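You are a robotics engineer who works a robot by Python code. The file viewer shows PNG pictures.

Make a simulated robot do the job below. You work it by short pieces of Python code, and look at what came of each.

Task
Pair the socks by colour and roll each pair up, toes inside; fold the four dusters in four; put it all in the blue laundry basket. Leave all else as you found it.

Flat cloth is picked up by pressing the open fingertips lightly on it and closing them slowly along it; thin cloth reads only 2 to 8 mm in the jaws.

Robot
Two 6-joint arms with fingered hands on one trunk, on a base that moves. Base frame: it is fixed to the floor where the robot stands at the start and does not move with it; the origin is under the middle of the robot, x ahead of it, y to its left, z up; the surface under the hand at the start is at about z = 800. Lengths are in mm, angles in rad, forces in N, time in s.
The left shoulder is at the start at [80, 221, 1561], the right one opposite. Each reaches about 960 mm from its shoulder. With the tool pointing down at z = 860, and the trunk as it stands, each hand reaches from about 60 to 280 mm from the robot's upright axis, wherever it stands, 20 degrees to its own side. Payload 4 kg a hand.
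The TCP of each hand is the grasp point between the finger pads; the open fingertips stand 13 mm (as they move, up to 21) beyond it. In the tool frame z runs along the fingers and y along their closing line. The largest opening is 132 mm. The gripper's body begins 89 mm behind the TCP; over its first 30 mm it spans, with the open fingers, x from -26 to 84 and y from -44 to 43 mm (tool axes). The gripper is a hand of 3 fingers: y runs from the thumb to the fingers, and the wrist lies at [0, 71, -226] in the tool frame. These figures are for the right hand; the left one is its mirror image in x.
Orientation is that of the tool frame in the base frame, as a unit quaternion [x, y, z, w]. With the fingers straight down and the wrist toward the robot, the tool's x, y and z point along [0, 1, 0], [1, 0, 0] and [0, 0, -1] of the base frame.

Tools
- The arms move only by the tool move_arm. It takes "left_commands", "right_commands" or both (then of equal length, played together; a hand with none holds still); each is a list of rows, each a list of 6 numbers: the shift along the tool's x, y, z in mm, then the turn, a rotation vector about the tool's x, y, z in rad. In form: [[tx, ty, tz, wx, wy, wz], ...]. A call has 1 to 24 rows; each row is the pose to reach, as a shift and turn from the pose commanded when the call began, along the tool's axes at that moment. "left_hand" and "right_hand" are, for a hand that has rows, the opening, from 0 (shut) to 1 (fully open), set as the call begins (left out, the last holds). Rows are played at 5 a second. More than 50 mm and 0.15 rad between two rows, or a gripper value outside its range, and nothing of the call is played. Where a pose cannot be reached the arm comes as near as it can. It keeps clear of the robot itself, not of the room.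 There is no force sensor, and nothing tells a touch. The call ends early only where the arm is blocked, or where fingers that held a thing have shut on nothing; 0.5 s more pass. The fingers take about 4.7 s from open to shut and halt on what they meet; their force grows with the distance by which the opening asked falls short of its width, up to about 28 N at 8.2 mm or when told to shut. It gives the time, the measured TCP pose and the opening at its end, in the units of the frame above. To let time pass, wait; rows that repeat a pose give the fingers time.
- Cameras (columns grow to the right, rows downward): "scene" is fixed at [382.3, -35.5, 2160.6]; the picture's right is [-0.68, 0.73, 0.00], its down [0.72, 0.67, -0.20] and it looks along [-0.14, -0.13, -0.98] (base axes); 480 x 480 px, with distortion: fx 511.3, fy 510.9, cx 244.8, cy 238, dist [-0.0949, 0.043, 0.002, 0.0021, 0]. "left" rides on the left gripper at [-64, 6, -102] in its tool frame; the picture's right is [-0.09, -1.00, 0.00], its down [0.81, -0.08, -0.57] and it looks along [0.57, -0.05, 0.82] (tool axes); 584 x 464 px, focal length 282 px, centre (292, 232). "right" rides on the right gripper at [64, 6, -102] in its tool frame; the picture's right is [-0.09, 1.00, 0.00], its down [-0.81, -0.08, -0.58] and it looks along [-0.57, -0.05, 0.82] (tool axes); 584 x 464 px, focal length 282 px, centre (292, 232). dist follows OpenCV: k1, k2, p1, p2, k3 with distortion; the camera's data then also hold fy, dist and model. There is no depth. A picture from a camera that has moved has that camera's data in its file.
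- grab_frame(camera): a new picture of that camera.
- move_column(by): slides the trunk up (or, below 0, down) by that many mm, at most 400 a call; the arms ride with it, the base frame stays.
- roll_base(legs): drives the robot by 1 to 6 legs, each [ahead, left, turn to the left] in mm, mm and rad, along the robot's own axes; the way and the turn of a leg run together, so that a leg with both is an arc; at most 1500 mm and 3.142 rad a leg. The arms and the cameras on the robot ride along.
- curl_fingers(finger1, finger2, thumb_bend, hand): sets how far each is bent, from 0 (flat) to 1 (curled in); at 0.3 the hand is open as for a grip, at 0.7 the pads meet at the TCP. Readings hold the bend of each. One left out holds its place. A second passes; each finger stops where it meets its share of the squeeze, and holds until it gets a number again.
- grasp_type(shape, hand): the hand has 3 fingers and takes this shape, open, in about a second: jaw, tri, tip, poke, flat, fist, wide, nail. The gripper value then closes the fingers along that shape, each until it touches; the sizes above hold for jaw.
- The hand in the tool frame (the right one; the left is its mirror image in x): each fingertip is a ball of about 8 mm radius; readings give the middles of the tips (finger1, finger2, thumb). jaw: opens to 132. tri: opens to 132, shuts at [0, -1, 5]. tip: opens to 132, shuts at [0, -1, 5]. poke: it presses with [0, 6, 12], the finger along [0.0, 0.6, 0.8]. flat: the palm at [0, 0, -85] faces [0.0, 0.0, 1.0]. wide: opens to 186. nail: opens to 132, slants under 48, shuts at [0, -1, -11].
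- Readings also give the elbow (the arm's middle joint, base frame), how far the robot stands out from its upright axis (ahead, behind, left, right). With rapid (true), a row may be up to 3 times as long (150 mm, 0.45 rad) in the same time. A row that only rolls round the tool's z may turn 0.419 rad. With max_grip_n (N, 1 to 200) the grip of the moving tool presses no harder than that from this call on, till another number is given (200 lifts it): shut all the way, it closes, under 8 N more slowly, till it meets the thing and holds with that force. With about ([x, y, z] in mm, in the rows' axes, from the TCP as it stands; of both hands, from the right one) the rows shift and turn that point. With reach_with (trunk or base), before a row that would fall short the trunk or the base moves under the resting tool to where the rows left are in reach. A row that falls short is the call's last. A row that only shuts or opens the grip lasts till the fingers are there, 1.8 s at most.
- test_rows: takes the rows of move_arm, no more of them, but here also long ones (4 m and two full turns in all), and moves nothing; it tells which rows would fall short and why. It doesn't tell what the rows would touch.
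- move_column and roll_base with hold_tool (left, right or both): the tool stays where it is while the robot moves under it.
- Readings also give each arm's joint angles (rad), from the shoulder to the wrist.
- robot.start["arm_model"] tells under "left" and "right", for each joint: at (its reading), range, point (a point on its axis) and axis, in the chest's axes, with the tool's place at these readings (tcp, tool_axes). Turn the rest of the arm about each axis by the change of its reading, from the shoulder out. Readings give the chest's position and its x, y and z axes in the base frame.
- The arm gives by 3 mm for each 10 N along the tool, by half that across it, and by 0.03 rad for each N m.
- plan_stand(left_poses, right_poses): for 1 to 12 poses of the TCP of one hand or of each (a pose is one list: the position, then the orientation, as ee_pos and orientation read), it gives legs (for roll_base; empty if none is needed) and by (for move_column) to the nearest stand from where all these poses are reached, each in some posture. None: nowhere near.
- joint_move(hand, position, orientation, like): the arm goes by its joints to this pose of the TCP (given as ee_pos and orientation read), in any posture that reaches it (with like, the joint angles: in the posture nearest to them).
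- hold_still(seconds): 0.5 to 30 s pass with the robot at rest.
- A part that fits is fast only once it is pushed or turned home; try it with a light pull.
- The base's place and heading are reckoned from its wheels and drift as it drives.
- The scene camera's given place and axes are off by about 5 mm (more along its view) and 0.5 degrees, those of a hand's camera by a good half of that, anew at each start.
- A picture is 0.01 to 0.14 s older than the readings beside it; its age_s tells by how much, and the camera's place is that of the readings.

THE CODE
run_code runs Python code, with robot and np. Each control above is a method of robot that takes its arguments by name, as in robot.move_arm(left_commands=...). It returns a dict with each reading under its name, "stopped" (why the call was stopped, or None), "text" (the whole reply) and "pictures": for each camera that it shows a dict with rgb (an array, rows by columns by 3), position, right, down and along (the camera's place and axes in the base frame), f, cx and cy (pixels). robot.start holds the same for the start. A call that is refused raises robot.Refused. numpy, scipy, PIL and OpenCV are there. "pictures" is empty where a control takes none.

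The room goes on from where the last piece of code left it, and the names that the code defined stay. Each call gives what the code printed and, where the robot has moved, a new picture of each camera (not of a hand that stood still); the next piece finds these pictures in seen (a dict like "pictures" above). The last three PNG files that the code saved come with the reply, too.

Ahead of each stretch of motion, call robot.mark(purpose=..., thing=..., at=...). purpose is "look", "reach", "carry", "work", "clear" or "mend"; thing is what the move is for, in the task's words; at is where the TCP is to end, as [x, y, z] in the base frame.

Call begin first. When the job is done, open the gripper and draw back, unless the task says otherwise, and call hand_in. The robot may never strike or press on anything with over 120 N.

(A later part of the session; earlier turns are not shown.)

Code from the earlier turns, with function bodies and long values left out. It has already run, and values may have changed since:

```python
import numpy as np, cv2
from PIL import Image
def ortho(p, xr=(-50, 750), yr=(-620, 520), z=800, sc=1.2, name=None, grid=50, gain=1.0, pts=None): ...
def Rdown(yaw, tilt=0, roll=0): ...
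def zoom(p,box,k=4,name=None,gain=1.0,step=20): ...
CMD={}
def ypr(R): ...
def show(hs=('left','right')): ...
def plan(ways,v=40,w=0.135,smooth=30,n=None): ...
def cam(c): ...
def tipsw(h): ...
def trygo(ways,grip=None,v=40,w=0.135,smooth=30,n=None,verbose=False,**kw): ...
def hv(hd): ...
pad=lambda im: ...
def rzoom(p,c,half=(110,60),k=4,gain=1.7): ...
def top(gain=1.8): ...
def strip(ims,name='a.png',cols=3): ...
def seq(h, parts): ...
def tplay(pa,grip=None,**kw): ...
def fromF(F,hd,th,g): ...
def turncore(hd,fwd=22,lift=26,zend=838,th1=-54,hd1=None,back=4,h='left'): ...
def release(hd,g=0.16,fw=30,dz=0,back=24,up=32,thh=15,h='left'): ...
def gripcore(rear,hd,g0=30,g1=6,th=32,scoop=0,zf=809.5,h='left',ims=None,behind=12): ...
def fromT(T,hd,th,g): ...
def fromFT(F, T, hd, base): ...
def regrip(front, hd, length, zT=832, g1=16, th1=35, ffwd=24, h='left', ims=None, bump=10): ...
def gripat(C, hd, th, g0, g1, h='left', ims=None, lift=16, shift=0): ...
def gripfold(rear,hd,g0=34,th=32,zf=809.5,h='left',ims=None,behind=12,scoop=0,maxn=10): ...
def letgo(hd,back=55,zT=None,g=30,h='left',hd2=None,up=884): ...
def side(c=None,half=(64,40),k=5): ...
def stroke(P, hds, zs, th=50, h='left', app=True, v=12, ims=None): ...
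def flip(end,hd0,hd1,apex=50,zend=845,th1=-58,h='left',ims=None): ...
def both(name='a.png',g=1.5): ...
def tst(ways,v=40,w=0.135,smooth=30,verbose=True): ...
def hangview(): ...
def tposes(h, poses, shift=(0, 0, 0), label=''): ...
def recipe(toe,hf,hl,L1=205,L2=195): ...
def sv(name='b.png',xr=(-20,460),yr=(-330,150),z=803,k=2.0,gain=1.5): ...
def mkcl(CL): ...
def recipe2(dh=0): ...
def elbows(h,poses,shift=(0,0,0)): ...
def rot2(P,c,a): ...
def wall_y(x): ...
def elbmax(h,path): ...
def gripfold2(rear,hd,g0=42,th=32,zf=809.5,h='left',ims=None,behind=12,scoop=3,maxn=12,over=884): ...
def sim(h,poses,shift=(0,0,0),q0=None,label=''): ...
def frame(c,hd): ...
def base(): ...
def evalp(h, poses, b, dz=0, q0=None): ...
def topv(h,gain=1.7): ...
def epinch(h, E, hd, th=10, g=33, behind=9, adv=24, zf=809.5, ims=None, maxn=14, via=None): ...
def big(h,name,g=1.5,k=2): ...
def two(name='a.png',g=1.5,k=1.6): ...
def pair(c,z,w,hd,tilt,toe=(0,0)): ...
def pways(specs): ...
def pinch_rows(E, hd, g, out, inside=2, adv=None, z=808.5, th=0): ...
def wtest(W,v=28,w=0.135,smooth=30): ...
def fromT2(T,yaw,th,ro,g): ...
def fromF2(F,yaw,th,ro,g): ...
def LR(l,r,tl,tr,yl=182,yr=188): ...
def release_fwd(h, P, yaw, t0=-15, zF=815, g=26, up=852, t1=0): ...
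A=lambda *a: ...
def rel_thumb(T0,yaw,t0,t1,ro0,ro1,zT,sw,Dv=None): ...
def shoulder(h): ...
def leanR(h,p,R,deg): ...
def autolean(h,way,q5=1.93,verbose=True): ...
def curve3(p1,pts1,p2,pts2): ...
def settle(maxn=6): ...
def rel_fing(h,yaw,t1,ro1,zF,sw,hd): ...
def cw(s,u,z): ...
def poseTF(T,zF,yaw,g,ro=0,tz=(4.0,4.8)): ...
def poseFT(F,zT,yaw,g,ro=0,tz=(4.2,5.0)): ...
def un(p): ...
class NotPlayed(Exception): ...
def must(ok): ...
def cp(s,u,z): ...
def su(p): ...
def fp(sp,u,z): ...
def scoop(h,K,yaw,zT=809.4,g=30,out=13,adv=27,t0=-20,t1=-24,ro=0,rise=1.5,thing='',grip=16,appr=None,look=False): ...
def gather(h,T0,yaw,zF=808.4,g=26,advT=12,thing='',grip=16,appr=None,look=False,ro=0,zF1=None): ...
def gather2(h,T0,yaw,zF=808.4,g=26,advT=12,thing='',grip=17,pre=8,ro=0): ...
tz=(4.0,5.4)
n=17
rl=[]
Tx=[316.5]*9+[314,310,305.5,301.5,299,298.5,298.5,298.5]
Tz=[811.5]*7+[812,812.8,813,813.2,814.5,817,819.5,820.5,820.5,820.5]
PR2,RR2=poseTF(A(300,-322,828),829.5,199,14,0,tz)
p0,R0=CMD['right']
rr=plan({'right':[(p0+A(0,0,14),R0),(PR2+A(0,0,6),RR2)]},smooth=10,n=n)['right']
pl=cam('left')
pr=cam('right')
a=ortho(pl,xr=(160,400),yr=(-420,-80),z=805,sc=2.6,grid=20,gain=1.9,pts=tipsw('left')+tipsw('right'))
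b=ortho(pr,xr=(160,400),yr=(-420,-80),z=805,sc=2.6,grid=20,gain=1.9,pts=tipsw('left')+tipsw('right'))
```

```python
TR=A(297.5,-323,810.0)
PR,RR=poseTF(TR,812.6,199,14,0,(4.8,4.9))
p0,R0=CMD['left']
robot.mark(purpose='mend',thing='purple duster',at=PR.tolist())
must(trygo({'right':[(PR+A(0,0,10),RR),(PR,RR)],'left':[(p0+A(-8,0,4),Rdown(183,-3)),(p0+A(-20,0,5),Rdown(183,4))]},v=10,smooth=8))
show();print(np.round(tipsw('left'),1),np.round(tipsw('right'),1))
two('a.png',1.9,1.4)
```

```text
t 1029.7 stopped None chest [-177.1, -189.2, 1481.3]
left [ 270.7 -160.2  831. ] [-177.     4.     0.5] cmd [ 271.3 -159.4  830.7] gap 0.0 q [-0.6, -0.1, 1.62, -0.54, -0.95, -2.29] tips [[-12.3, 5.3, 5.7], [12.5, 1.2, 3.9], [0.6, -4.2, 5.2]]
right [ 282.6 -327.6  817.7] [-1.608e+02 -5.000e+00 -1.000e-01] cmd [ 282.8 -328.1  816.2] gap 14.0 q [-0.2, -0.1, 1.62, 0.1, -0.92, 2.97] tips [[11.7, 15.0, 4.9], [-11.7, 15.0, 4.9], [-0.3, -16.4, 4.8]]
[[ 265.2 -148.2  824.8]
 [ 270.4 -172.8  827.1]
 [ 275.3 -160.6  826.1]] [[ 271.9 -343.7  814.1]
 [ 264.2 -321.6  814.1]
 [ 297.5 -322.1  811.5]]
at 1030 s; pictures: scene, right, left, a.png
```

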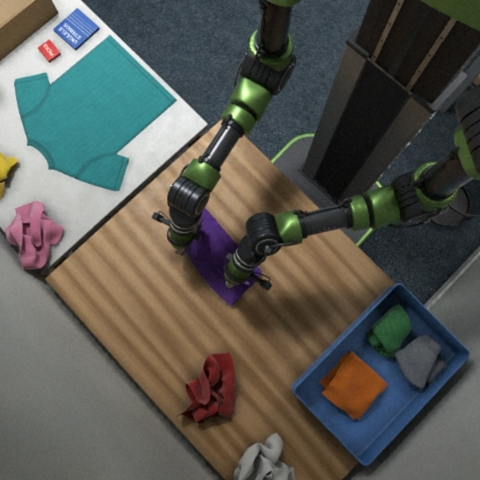

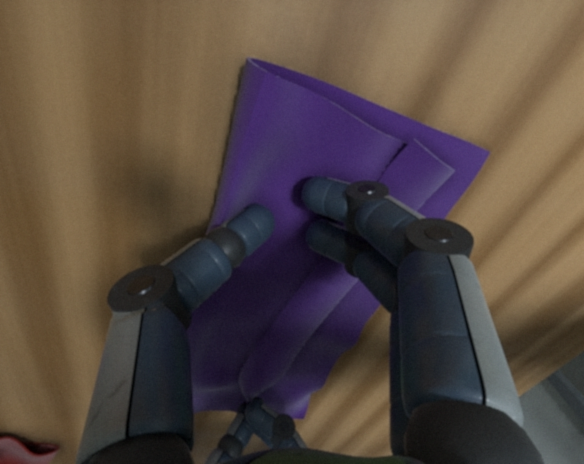

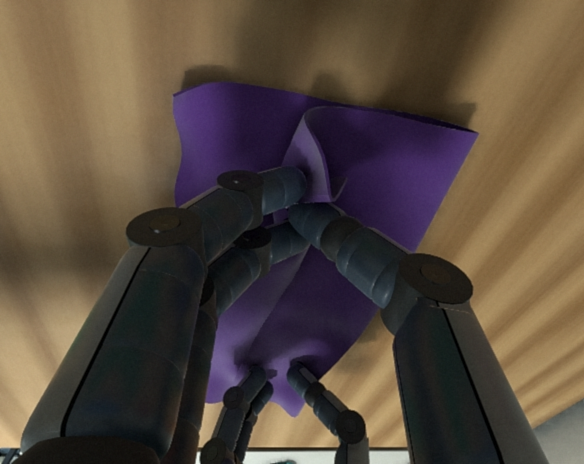

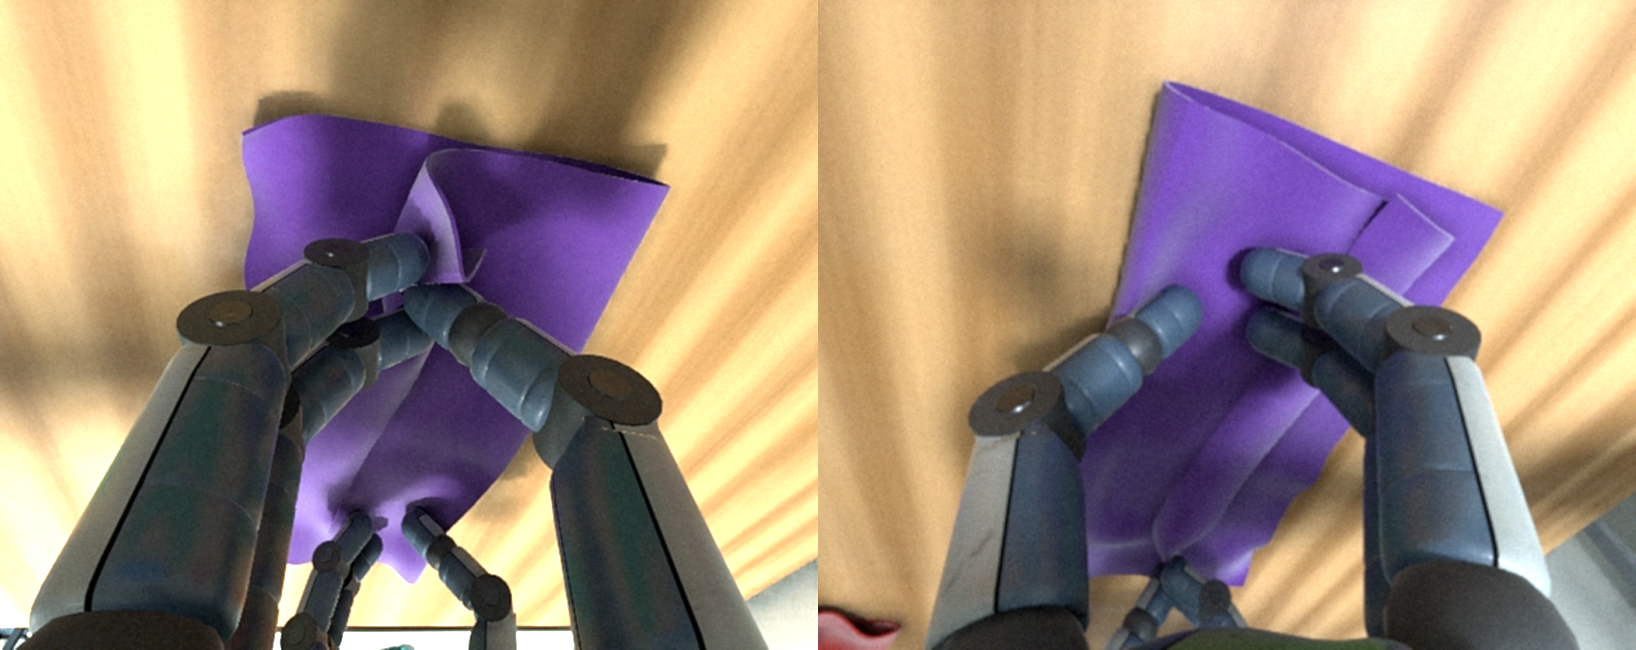

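```python
TR=A(297.5,-323,809.0);tzr=(4.2,5.2)
rr=[poseTF(TR,812.2,199,min(80,14+5.6*(i+0.6)),0,tzr) for i in range(13)]
robot.mark(purpose='mend',thing='purple duster',at=rr[-1][0].tolist())
must(tplay({'right':[poseTF(TR,812.2,199,14,0,tzr)]}))
print(np.round(tipsw('right'),1))
must(tplay({'right':rr},{'right':80/132}))
show();print(np.round(tipsw('left'),1),np.round(tipsw('right'),1))
two('a.png',1.9,1.4)
```

```text
[[ 272.5 -343.6  814.1]
 [ 264.8 -321.5  814.1]
 [ 296.5 -322.9  811.3]]
t 1034.4 stopped None chest [-177.7, -189.1, 1481.3]
left [ 270.8 -160.   831. ] [-177.     4.     0.5] cmd [ 271.3 -159.4  830.7] gap 0.0 q [-0.6, -0.1, 1.62, -0.54, -0.95, -2.3] tips [[-12.3, 5.3, 5.7], [12.5, 1.2, 3.9], [0.6, -4.2, 5.2]]
right [ 252.1 -338.8  816.9] [-1.609e+02 -2.300e+00 -1.000e-01] cmd [ 251.4 -338.9  815.3] gap 80.0 q [-0.18, -0.21, 1.71, 0.13, -0.86, 2.93] tips [[11.8, 48.1, 4.9], [-12.1, 47.2, 5.2], [0.2, -48.5, 3.7]]
[[ 265.3 -148.   824.8]
 [ 270.5 -172.6  827.1]
 [ 275.4 -160.4  826.1]] [[ 210.3 -365.7  813.9]
 [ 203.4 -342.8  813.6]
 [ 297.8 -323.2  811.3]]
at 1034 s; pictures: scene, right, a.png
```

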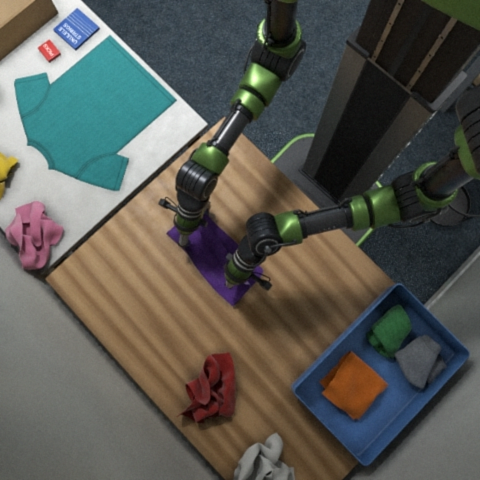

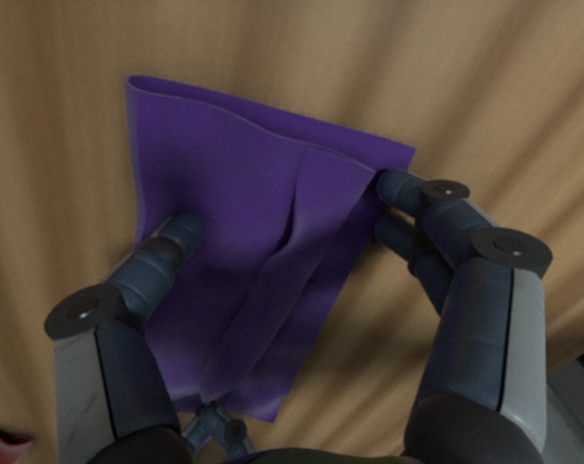

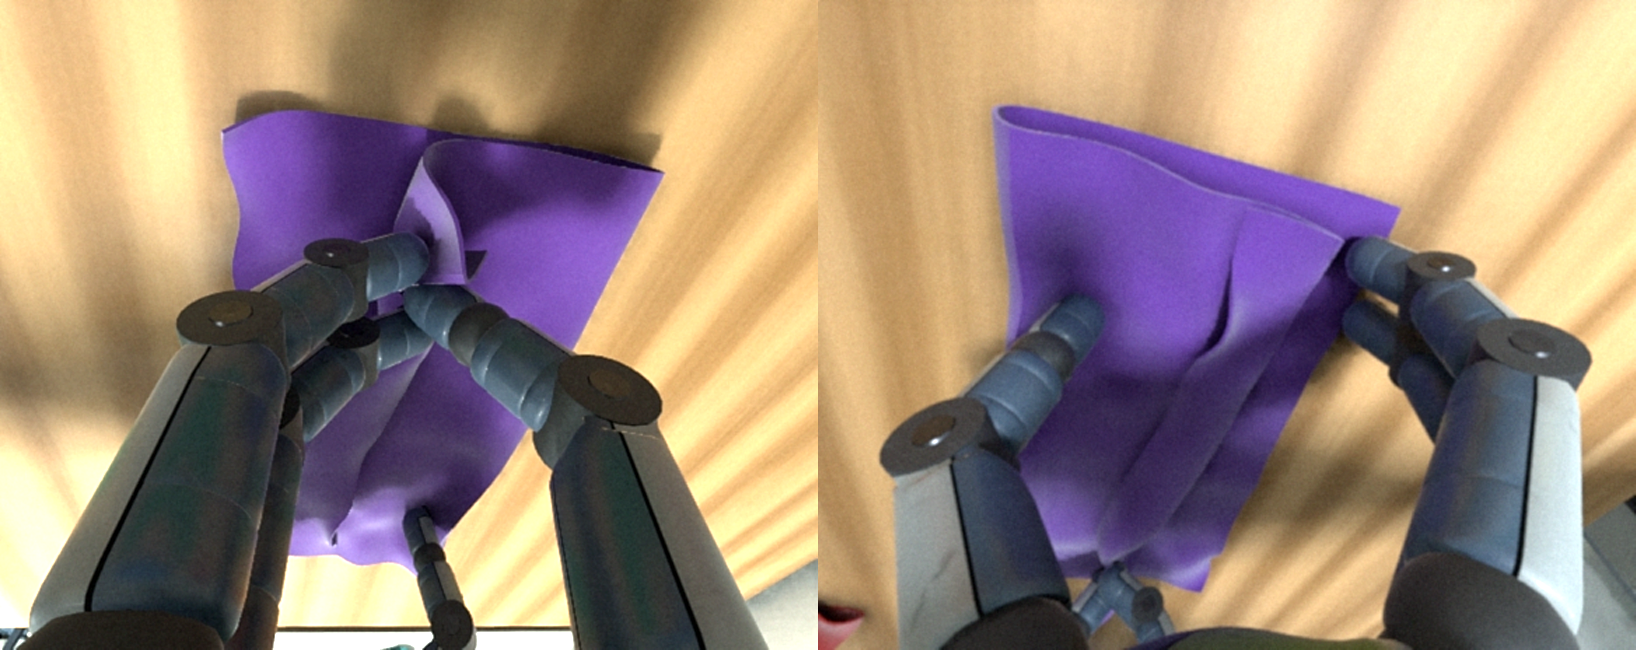

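```python
def avg(h,n=4):
    ps=[cam(h) for i in range(n)];p=dict(ps[-1]);p['rgb']=np.mean([q['rgb'].astype(float) for q in ps],0);return p
pl=avg('left');pr=avg('right')
a=zoom(pr,(220,100,430,300),5,gain=2.4,step=20)
b=zoom(pl,(260,85,400,260),6,gain=2.8,step=20)
strip([a,b],'d.png',2)
a=zoom(pr,(160,230,340,430),5,gain=2.8,step=20)
b=zoom(pl,(190,240,350,420),6,gain=2.8,step=20)
strip([a,b],'e.png',2)
```

```text
at 1034 s; pictures: e.png
```

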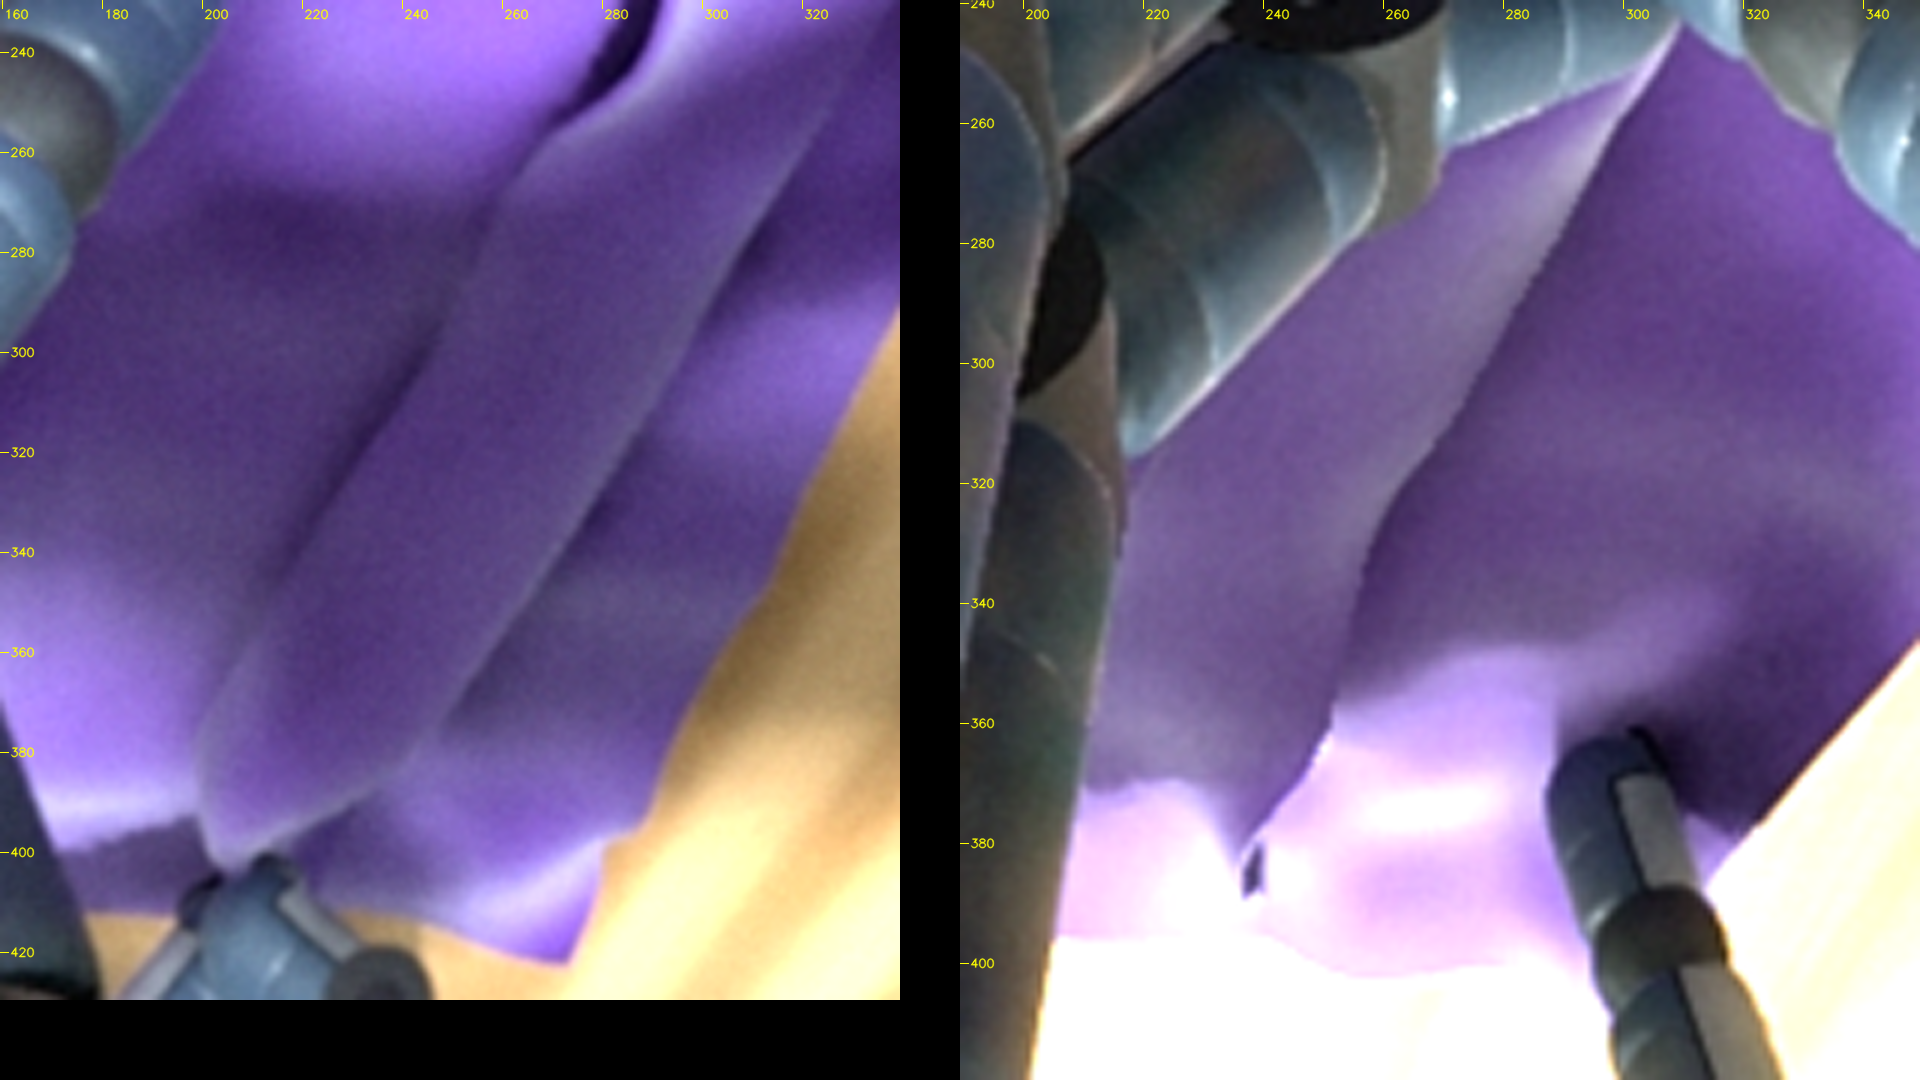

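View /workdir/runs/start0/d.png

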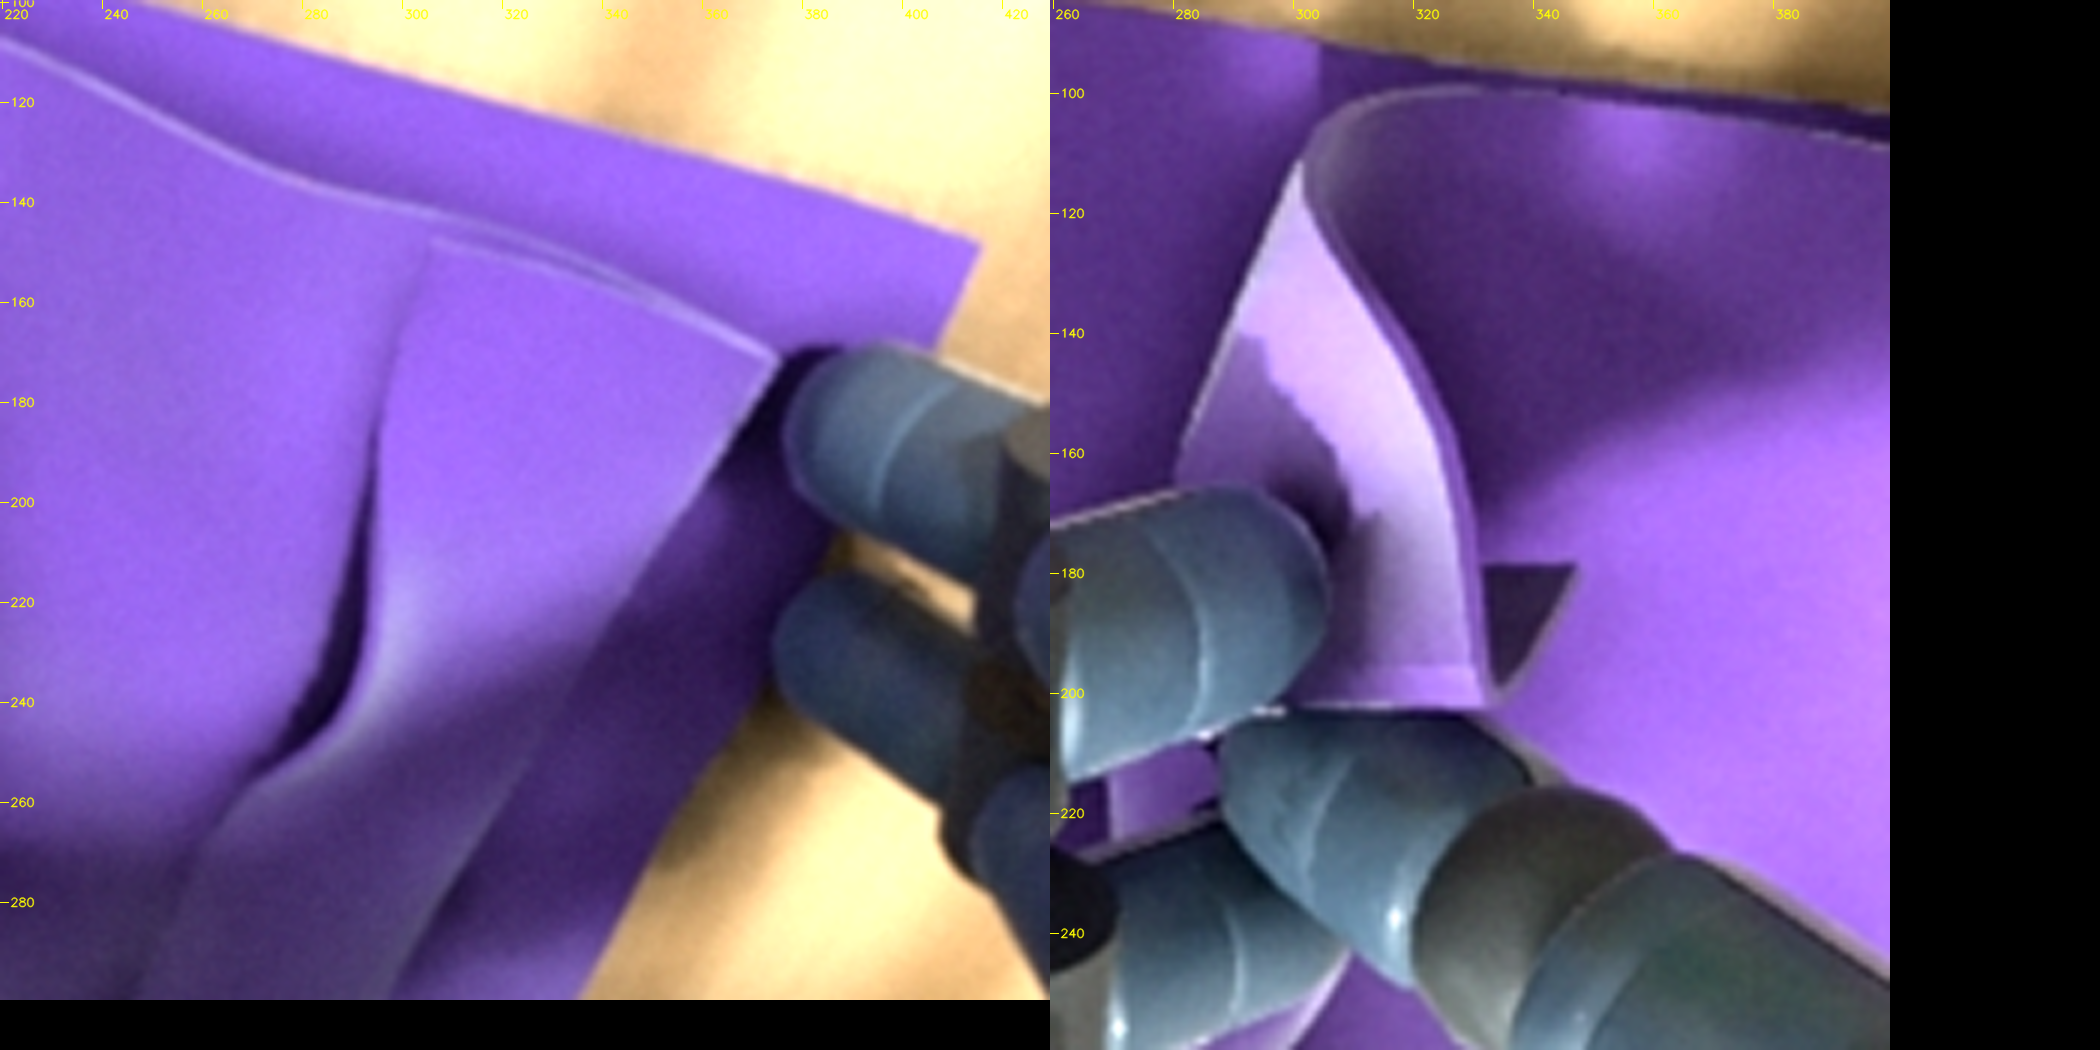

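```python
PRa,RRa=poseTF(TR,806.6,199,80,0,(3.7,5.0))
p0,R0=CMD['left']
rl=[(p0,R0)]*2+plan({'left':[(A(255,-157,835),Rdown(183,12)),(A(236,-154,832),Rdown(184,20))]},v=9,smooth=10)['left']
rr=[(PRa,RRa)]*len(rl)
robot.mark(purpose='mend',thing='purple duster',at=rl[-1][0].tolist())
must(tplay({'left':rl,'right':rr}))
show();print(np.round(tipsw('left'),1),np.round(tipsw('right'),1))
two('a.png',1.9,1.4)
```

```text
t 1036.4 stopped None chest [-178.2, -188.8, 1481.3]
left [ 235.5 -154.4  832.7] [-175.8   19.9    0.7] cmd [ 236. -154.  832.] gap 0.0 q [-0.79, -0.26, 1.69, -1.01, -0.88, -1.81] tips [[-12.3, 5.3, 5.7], [12.5, 1.2, 3.9], [0.6, -4.2, 5.2]]
right [ 251.7 -338.8  815.5] [-160.9    0.     0. ] cmd [ 251.1 -339.   812.1] gap 80.8 q [-0.17, -0.23, 1.72, 0.15, -0.8, 2.91] tips [[11.8, 46.4, 5.1], [-12.1, 47.2, 5.2], [0.2, -48.5, 3.7]]
[[ 231.6 -142.4  825.4]
 [ 236.6 -166.9  828.8]
 [ 241.3 -154.6  829.3]] [[ 211.7 -365.2  810.4]
 [ 203.1 -342.8  810.3]
 [ 297.6 -323.1  811.8]]
at 1036 s; pictures: scene, left, a.png
```

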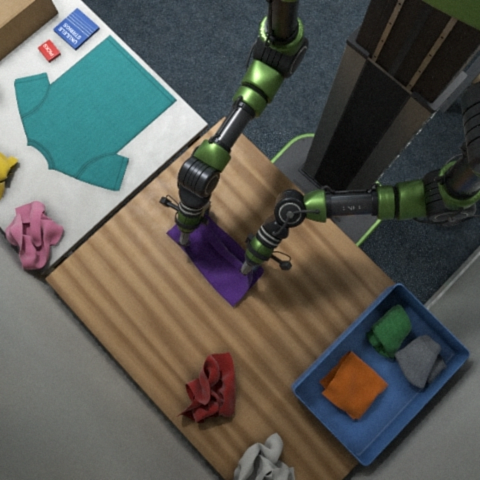

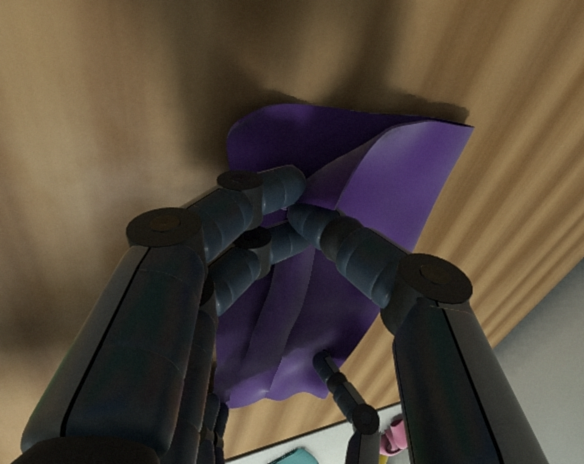

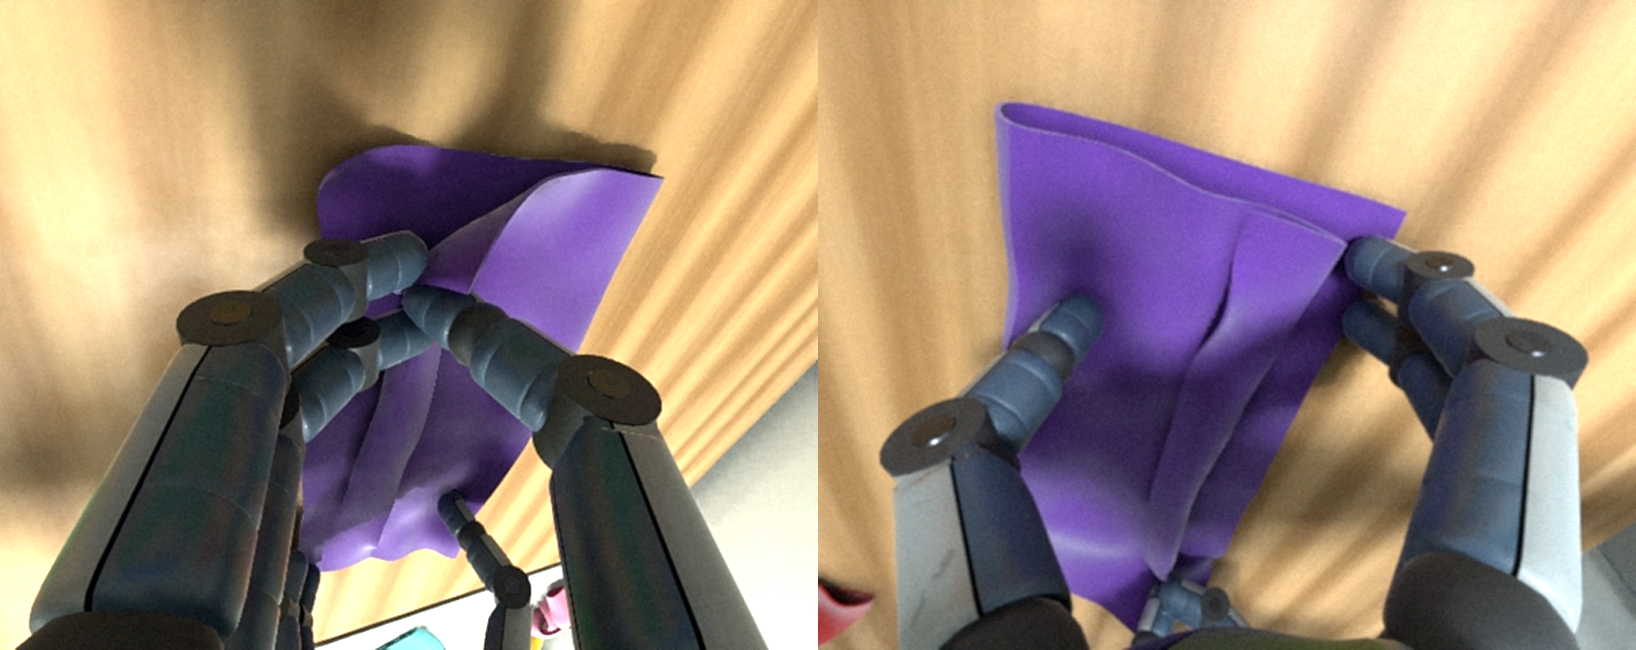

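```python
pl=avg('left');pr=avg('right')
a=zoom(pl,(215,90,485,400),3,gain=2.8,step=20)
b=zoom(pr,(150,290,330,464),5,gain=2.8,step=20)
strip([a,b],'f.png',2)
a=ortho(pl,xr=(160,400),yr=(-420,-80),z=805,sc=2.6,grid=20,gain=1.9,pts=tipsw('left')+tipsw('right')).astype(np.uint8)
b=ortho(pr,xr=(160,400),yr=(-420,-80),z=805,sc=2.6,grid=20,gain=1.9,pts=tipsw('left')+tipsw('right')).astype(np.uint8)
Image.fromarray(np.hstack([a,b])).save('c.png')
sv('b.png',xr=(130,400),yr=(-420,-60),k=3,gain=1.9)
```

```text
at 1036 s; pictures: f.png, c.png, b.png
```

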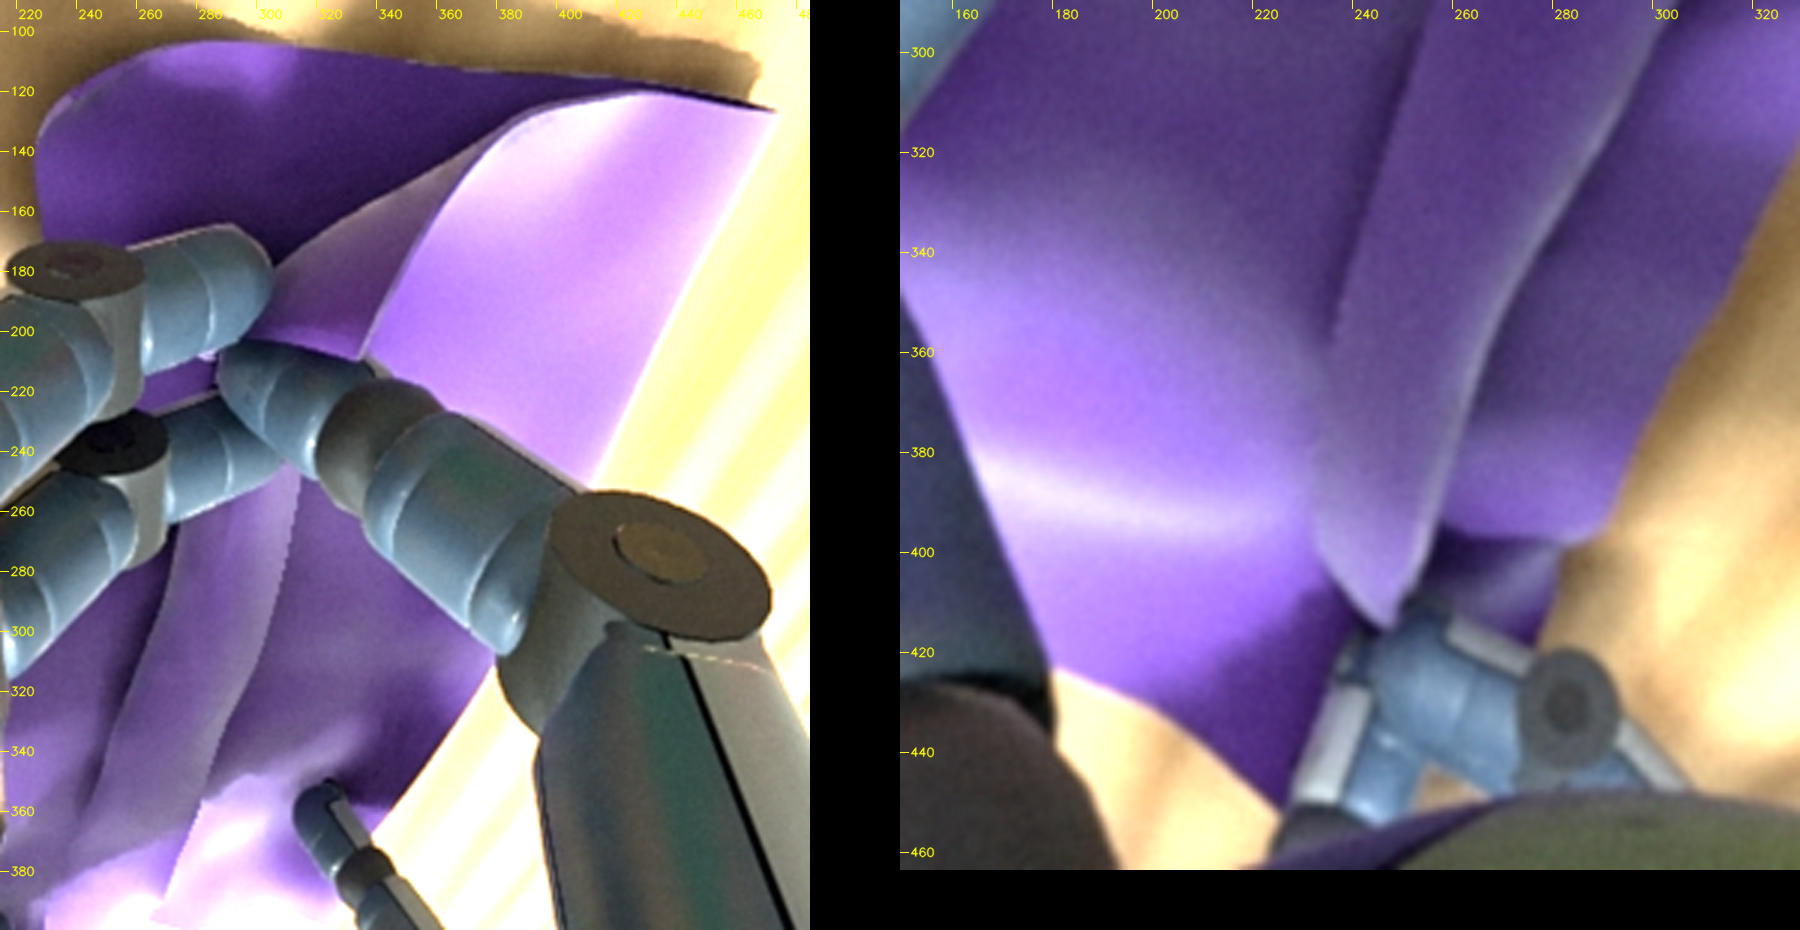

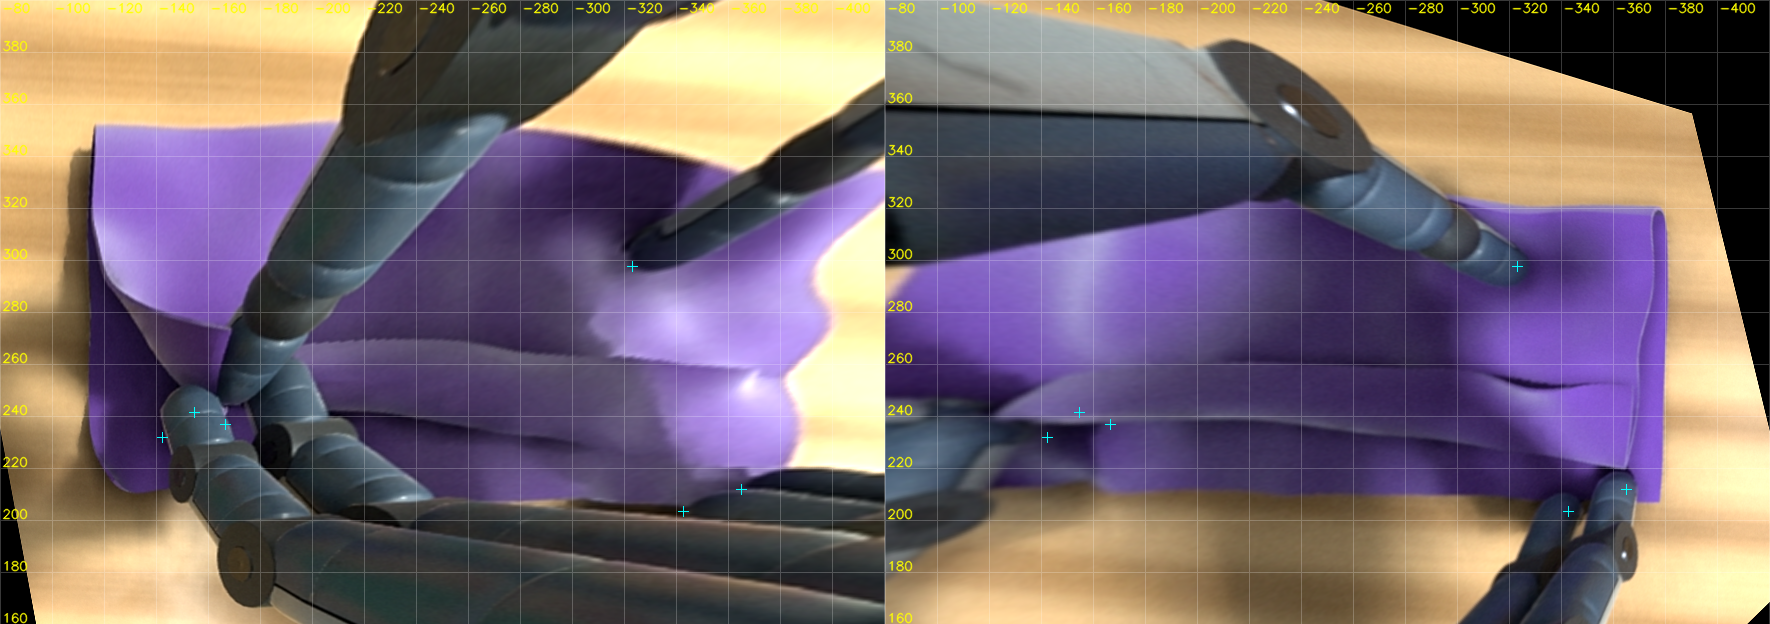

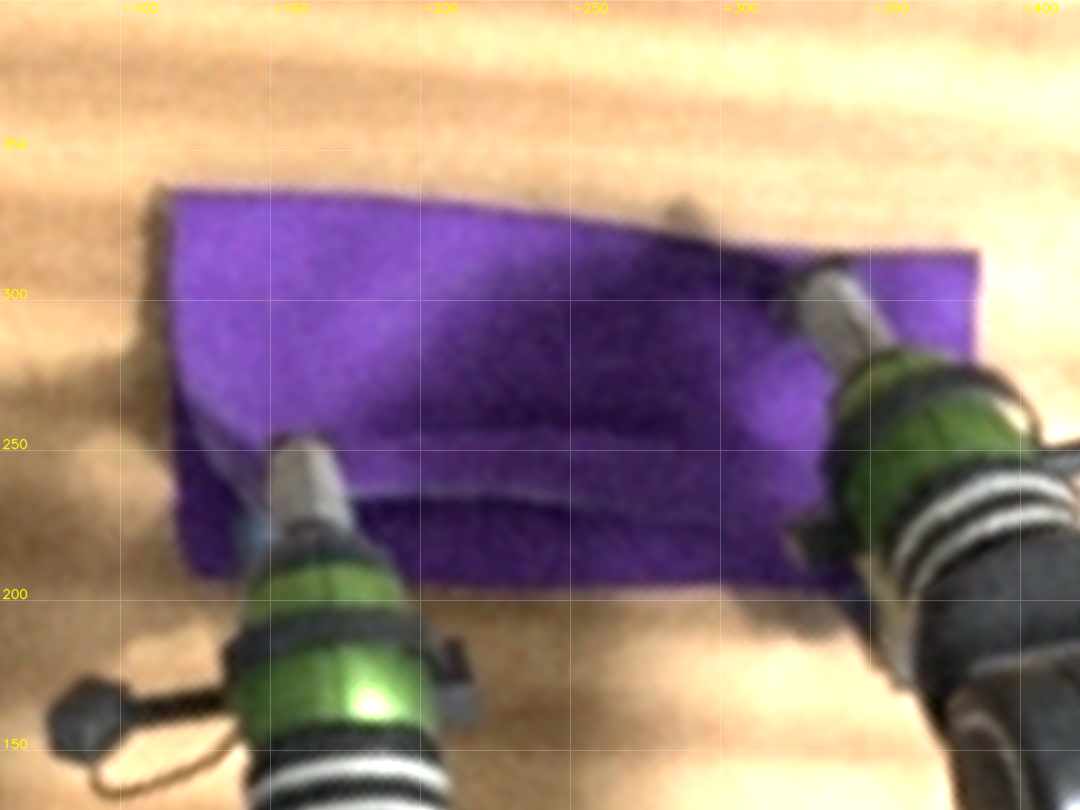

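```python
TR=A(297.5,-323,809.2)
gs=[max(14,80.8-5.6*(i+0.6)) for i in range(13)]
zf=[815,821,822,822,822,821,820.5,820,819.5,819,818.5,817.5,816]
rr=[poseTF(TR,815,199,80.8,0,tzr)]
robot.mark(purpose='mend',thing='purple duster',at=poseTF(TR,810.9,199,14,0,tzr)[0].tolist())
must(tplay({'right':[poseTF(TR,820,199,80.8,0,tzr)]}))
rr=[poseTF(TR,max(z,818) if i<11 else z,199,g,0,tzr) for i,(g,z) in enumerate(zip(gs,[820,821,821,821,821,821,820.5,820,819.5,819,818,816,813]))]+[poseTF(TR,810.6,199,14,0,tzr)]
must(tplay({'right':rr},{'right':14/132}))
show(('right',));print(np.round(tipsw('right'),1))
big('right','a.png',2.0)
```

```text
STOPPED stopped in row 9 (right hand): the held thing left the tool; the commanded pose is now the measured one t: 1039.3
left_ee_pos: [235.7, -154.4, 832.6]
left_orientation: [0.721, -0.671, 0.121, -0.122]
left_finger_gap: 0.0
left_shape: jaw
left_bend: [0.7, 0.73, 0.7]
left_fingertips: [[-12.3, 5.3, 5.7], [12.5, 1.2, 3.9], [0.6, -4.2, 5.2]]
left_joint angles: [-0.791, -0.264, 0.0, 1.686, -1.009, -0.887, -1.813]
left_elbow: [-141.0, 75.0, 1110.0]
right_ee_pos: [272.3, -331.4, 819.7]
right_orientation: [0.81, -0.576, -0.061, 0.088]
right_finger_gap: 12.5
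right_shape: jaw
right_bend: [0.66, 0.66, 0.67]
right_fingertips: [[12.2, 14.7, 4.6], [-11.9, 14.1, 5.4], [-0.1, -15.2, 3.2]]
right_joint angles: [-0.2
Traceback (most recent call last):
  File "code366", line 9, in <module>
    must(tplay({'right':rr},{'right':14/132}))
    ~~~~^^^^^^^^^^^^^^^^^^^^^^^^^^^^^^^^^^^^^^
  File "code297", line 3, in must
    if not ok: raise NotPlayed('motion not played or stopped')
               ^^^^^^^^^^^^^^^^^^^^^^^^^^^^^^^^^^^^^^^^^^^^^^^
NotPlayed: motion not played or stopped
at 1039 s; pictures: scene, right
```

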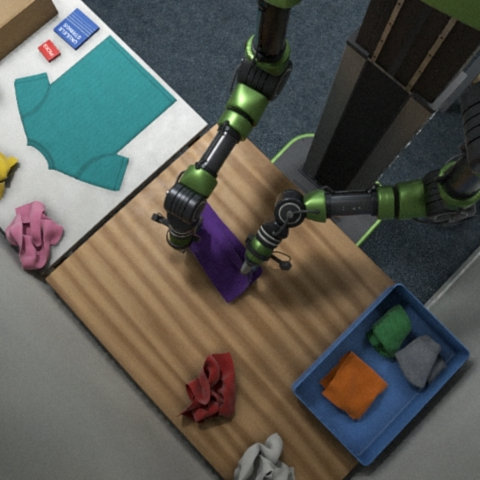

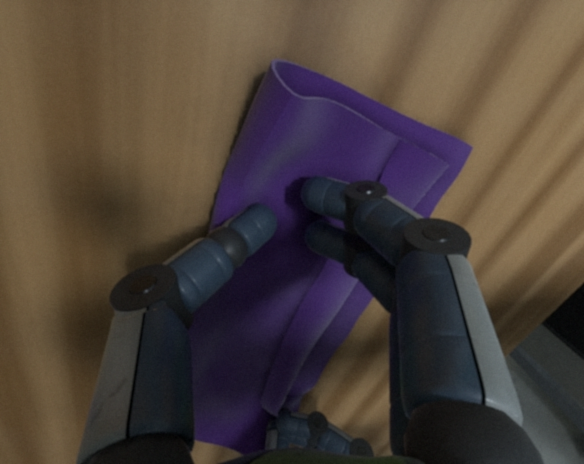

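```python
show();print(np.round(tipsw('left'),1),np.round(tipsw('right'),1))
pl=avg('left');pr=avg('right')
a=ortho(pl,xr=(160,400),yr=(-420,-80),z=805,sc=2.6,grid=20,gain=1.9,pts=tipsw('left')+tipsw('right')).astype(np.uint8)
b=ortho(pr,xr=(160,400),yr=(-420,-80),z=805,sc=2.6,grid=20,gain=1.9,pts=tipsw('left')+tipsw('right')).astype(np.uint8)
Image.fromarray(np.hstack([a,b])).save('c.png')
two('g.png',2.0,1.4)
```

```text
t 1039.3 stopped stopped in row 9 (right hand): the held thing left the tool; the commanded pose is now the measured one chest [-177.4, -188.9, 1481.3]
left [ 235.7 -154.4  832.6] [-175.8   19.8    0.7] cmd [ 236. -154.  832.] gap 0.0 q [-0.79, -0.26, 1.69, -1.01, -0.89, -1.81] tips [[-12.3, 5.3, 5.7], [12.5, 1.2, 3.9], [0.6, -4.2, 5.2]]
right [ 272.3 -331.4  819.7] [-1.609e+02 -1.230e+01  1.000e-01] cmd [ 272.3 -331.4  819.7] gap 12.5 q [-0.21, -0.05, 1.59, 0.07, -1.06, 2.99] tips [[12.2, 14.7, 4.6], [-11.9, 14.1, 5.4], [-0.1, -15.2, 3.2]]
[[ 231.8 -142.4  825.3]
 [ 236.8 -166.9  828.7]
 [ 241.4 -154.6  829.1]] [[ 261.8 -348.   818.4]
 [ 254.3 -325.1  817.4]
 [ 285.7 -326.7  813.3]]
at 1039 s; pictures: c.png, g.png
```

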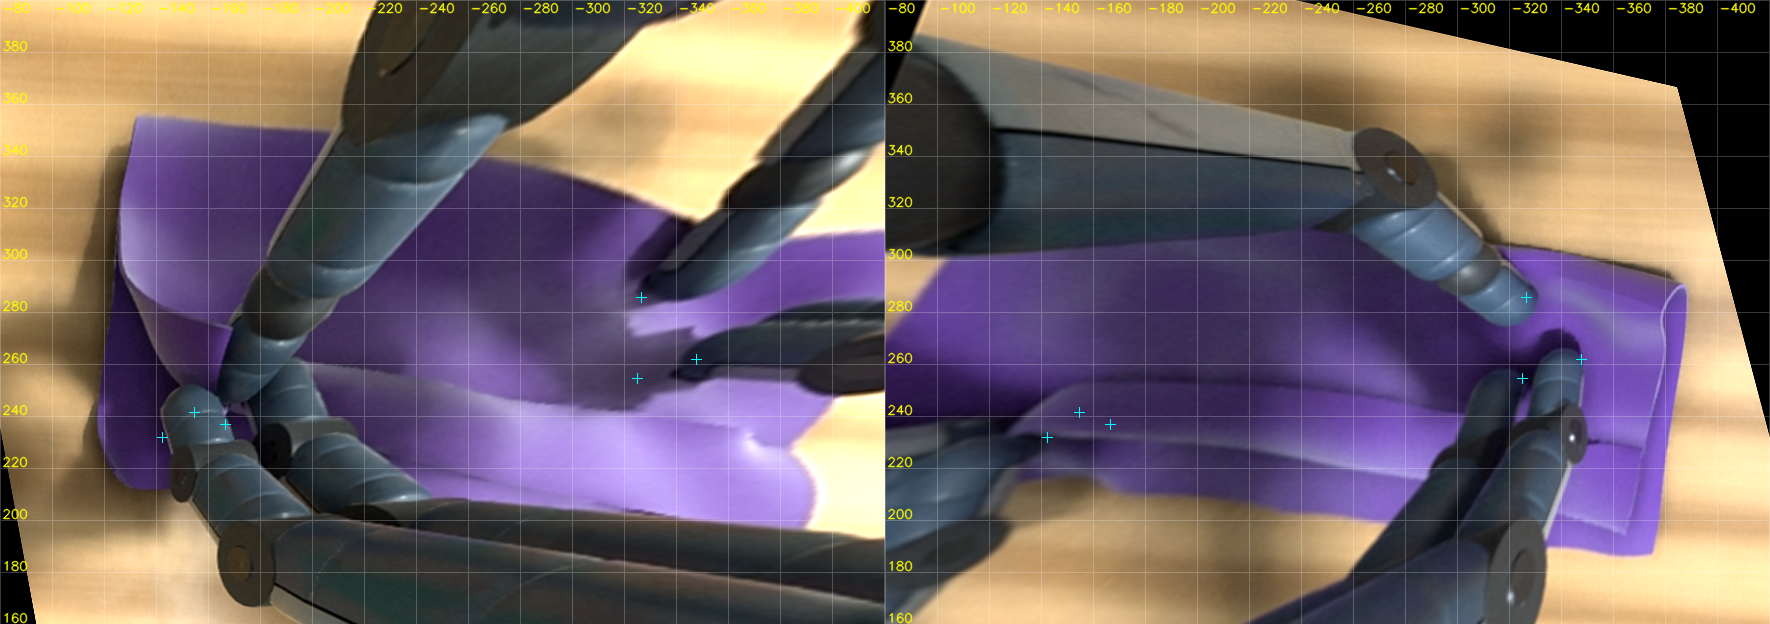

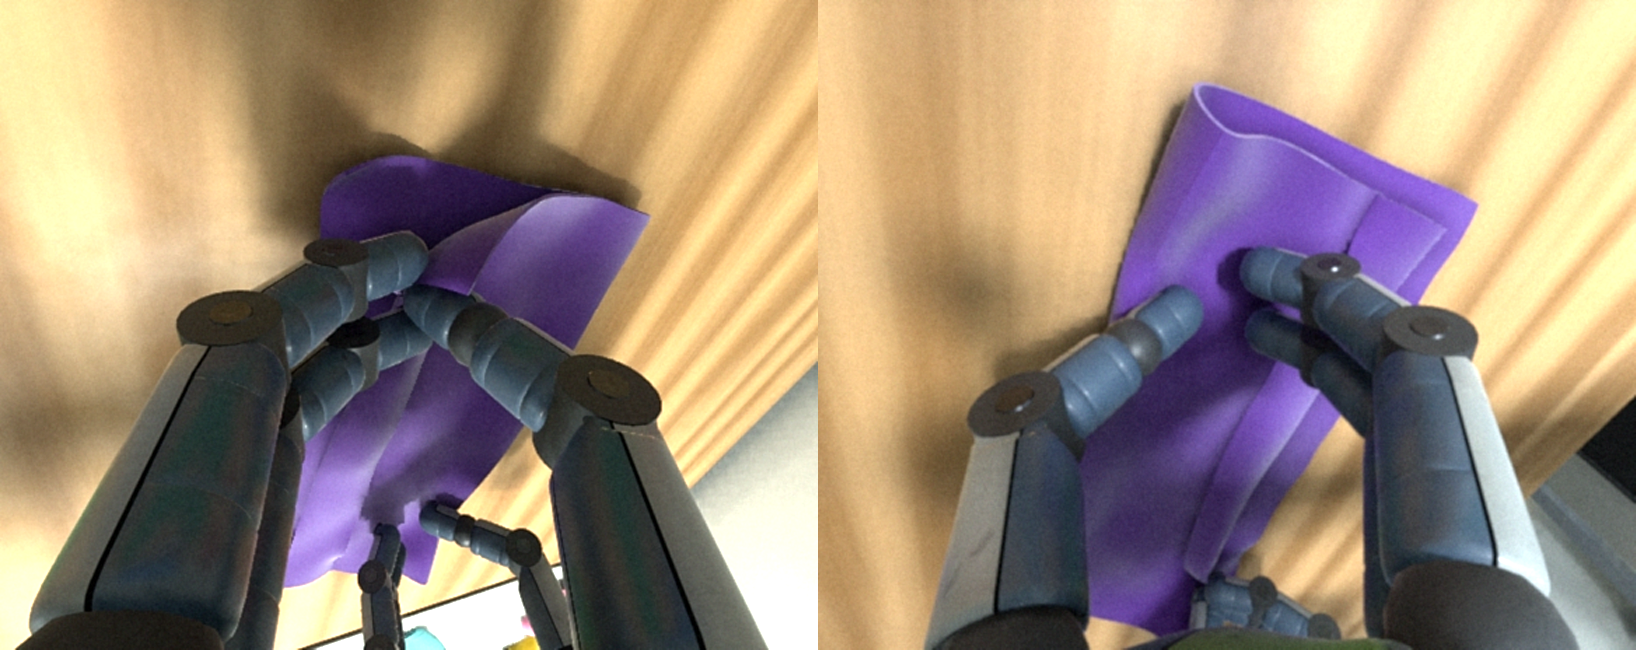

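```python
TR=A(281,-328.3,810.4);tzr=(3.6,5.2)
P,R=poseTF(TR,811.6,199,12.5,0,tzr)
robot.mark(purpose='mend',thing='purple duster',at=P.tolist())
must(tplay({'right':[(P+A(1,0,3),Rdown(199,-7)),(P,R)]}))
show(('right',));print(np.round(tipsw('right'),1))
```

```text
t 1040.5 stopped None chest [-177.8, -188.8, 1481.3]
right [ 267.4 -333.3  816.9] [-1.613e+02 -5.400e+00  1.000e-01] cmd [ 267.  -333.1  815.4] gap 14.8 q [-0.2, -0.14, 1.66, 0.1, -0.92, 2.97] tips [[11.7, 15.0, 4.5], [-12.4, 15.1, 4.9], [0.2, -16.2, 4.3]]
[[ 256.6 -349.3  813.9]
 [ 248.7 -326.5  813.4]
 [ 282.4 -328.4  811.1]]
at 1040 s; pictures: scene, right
```

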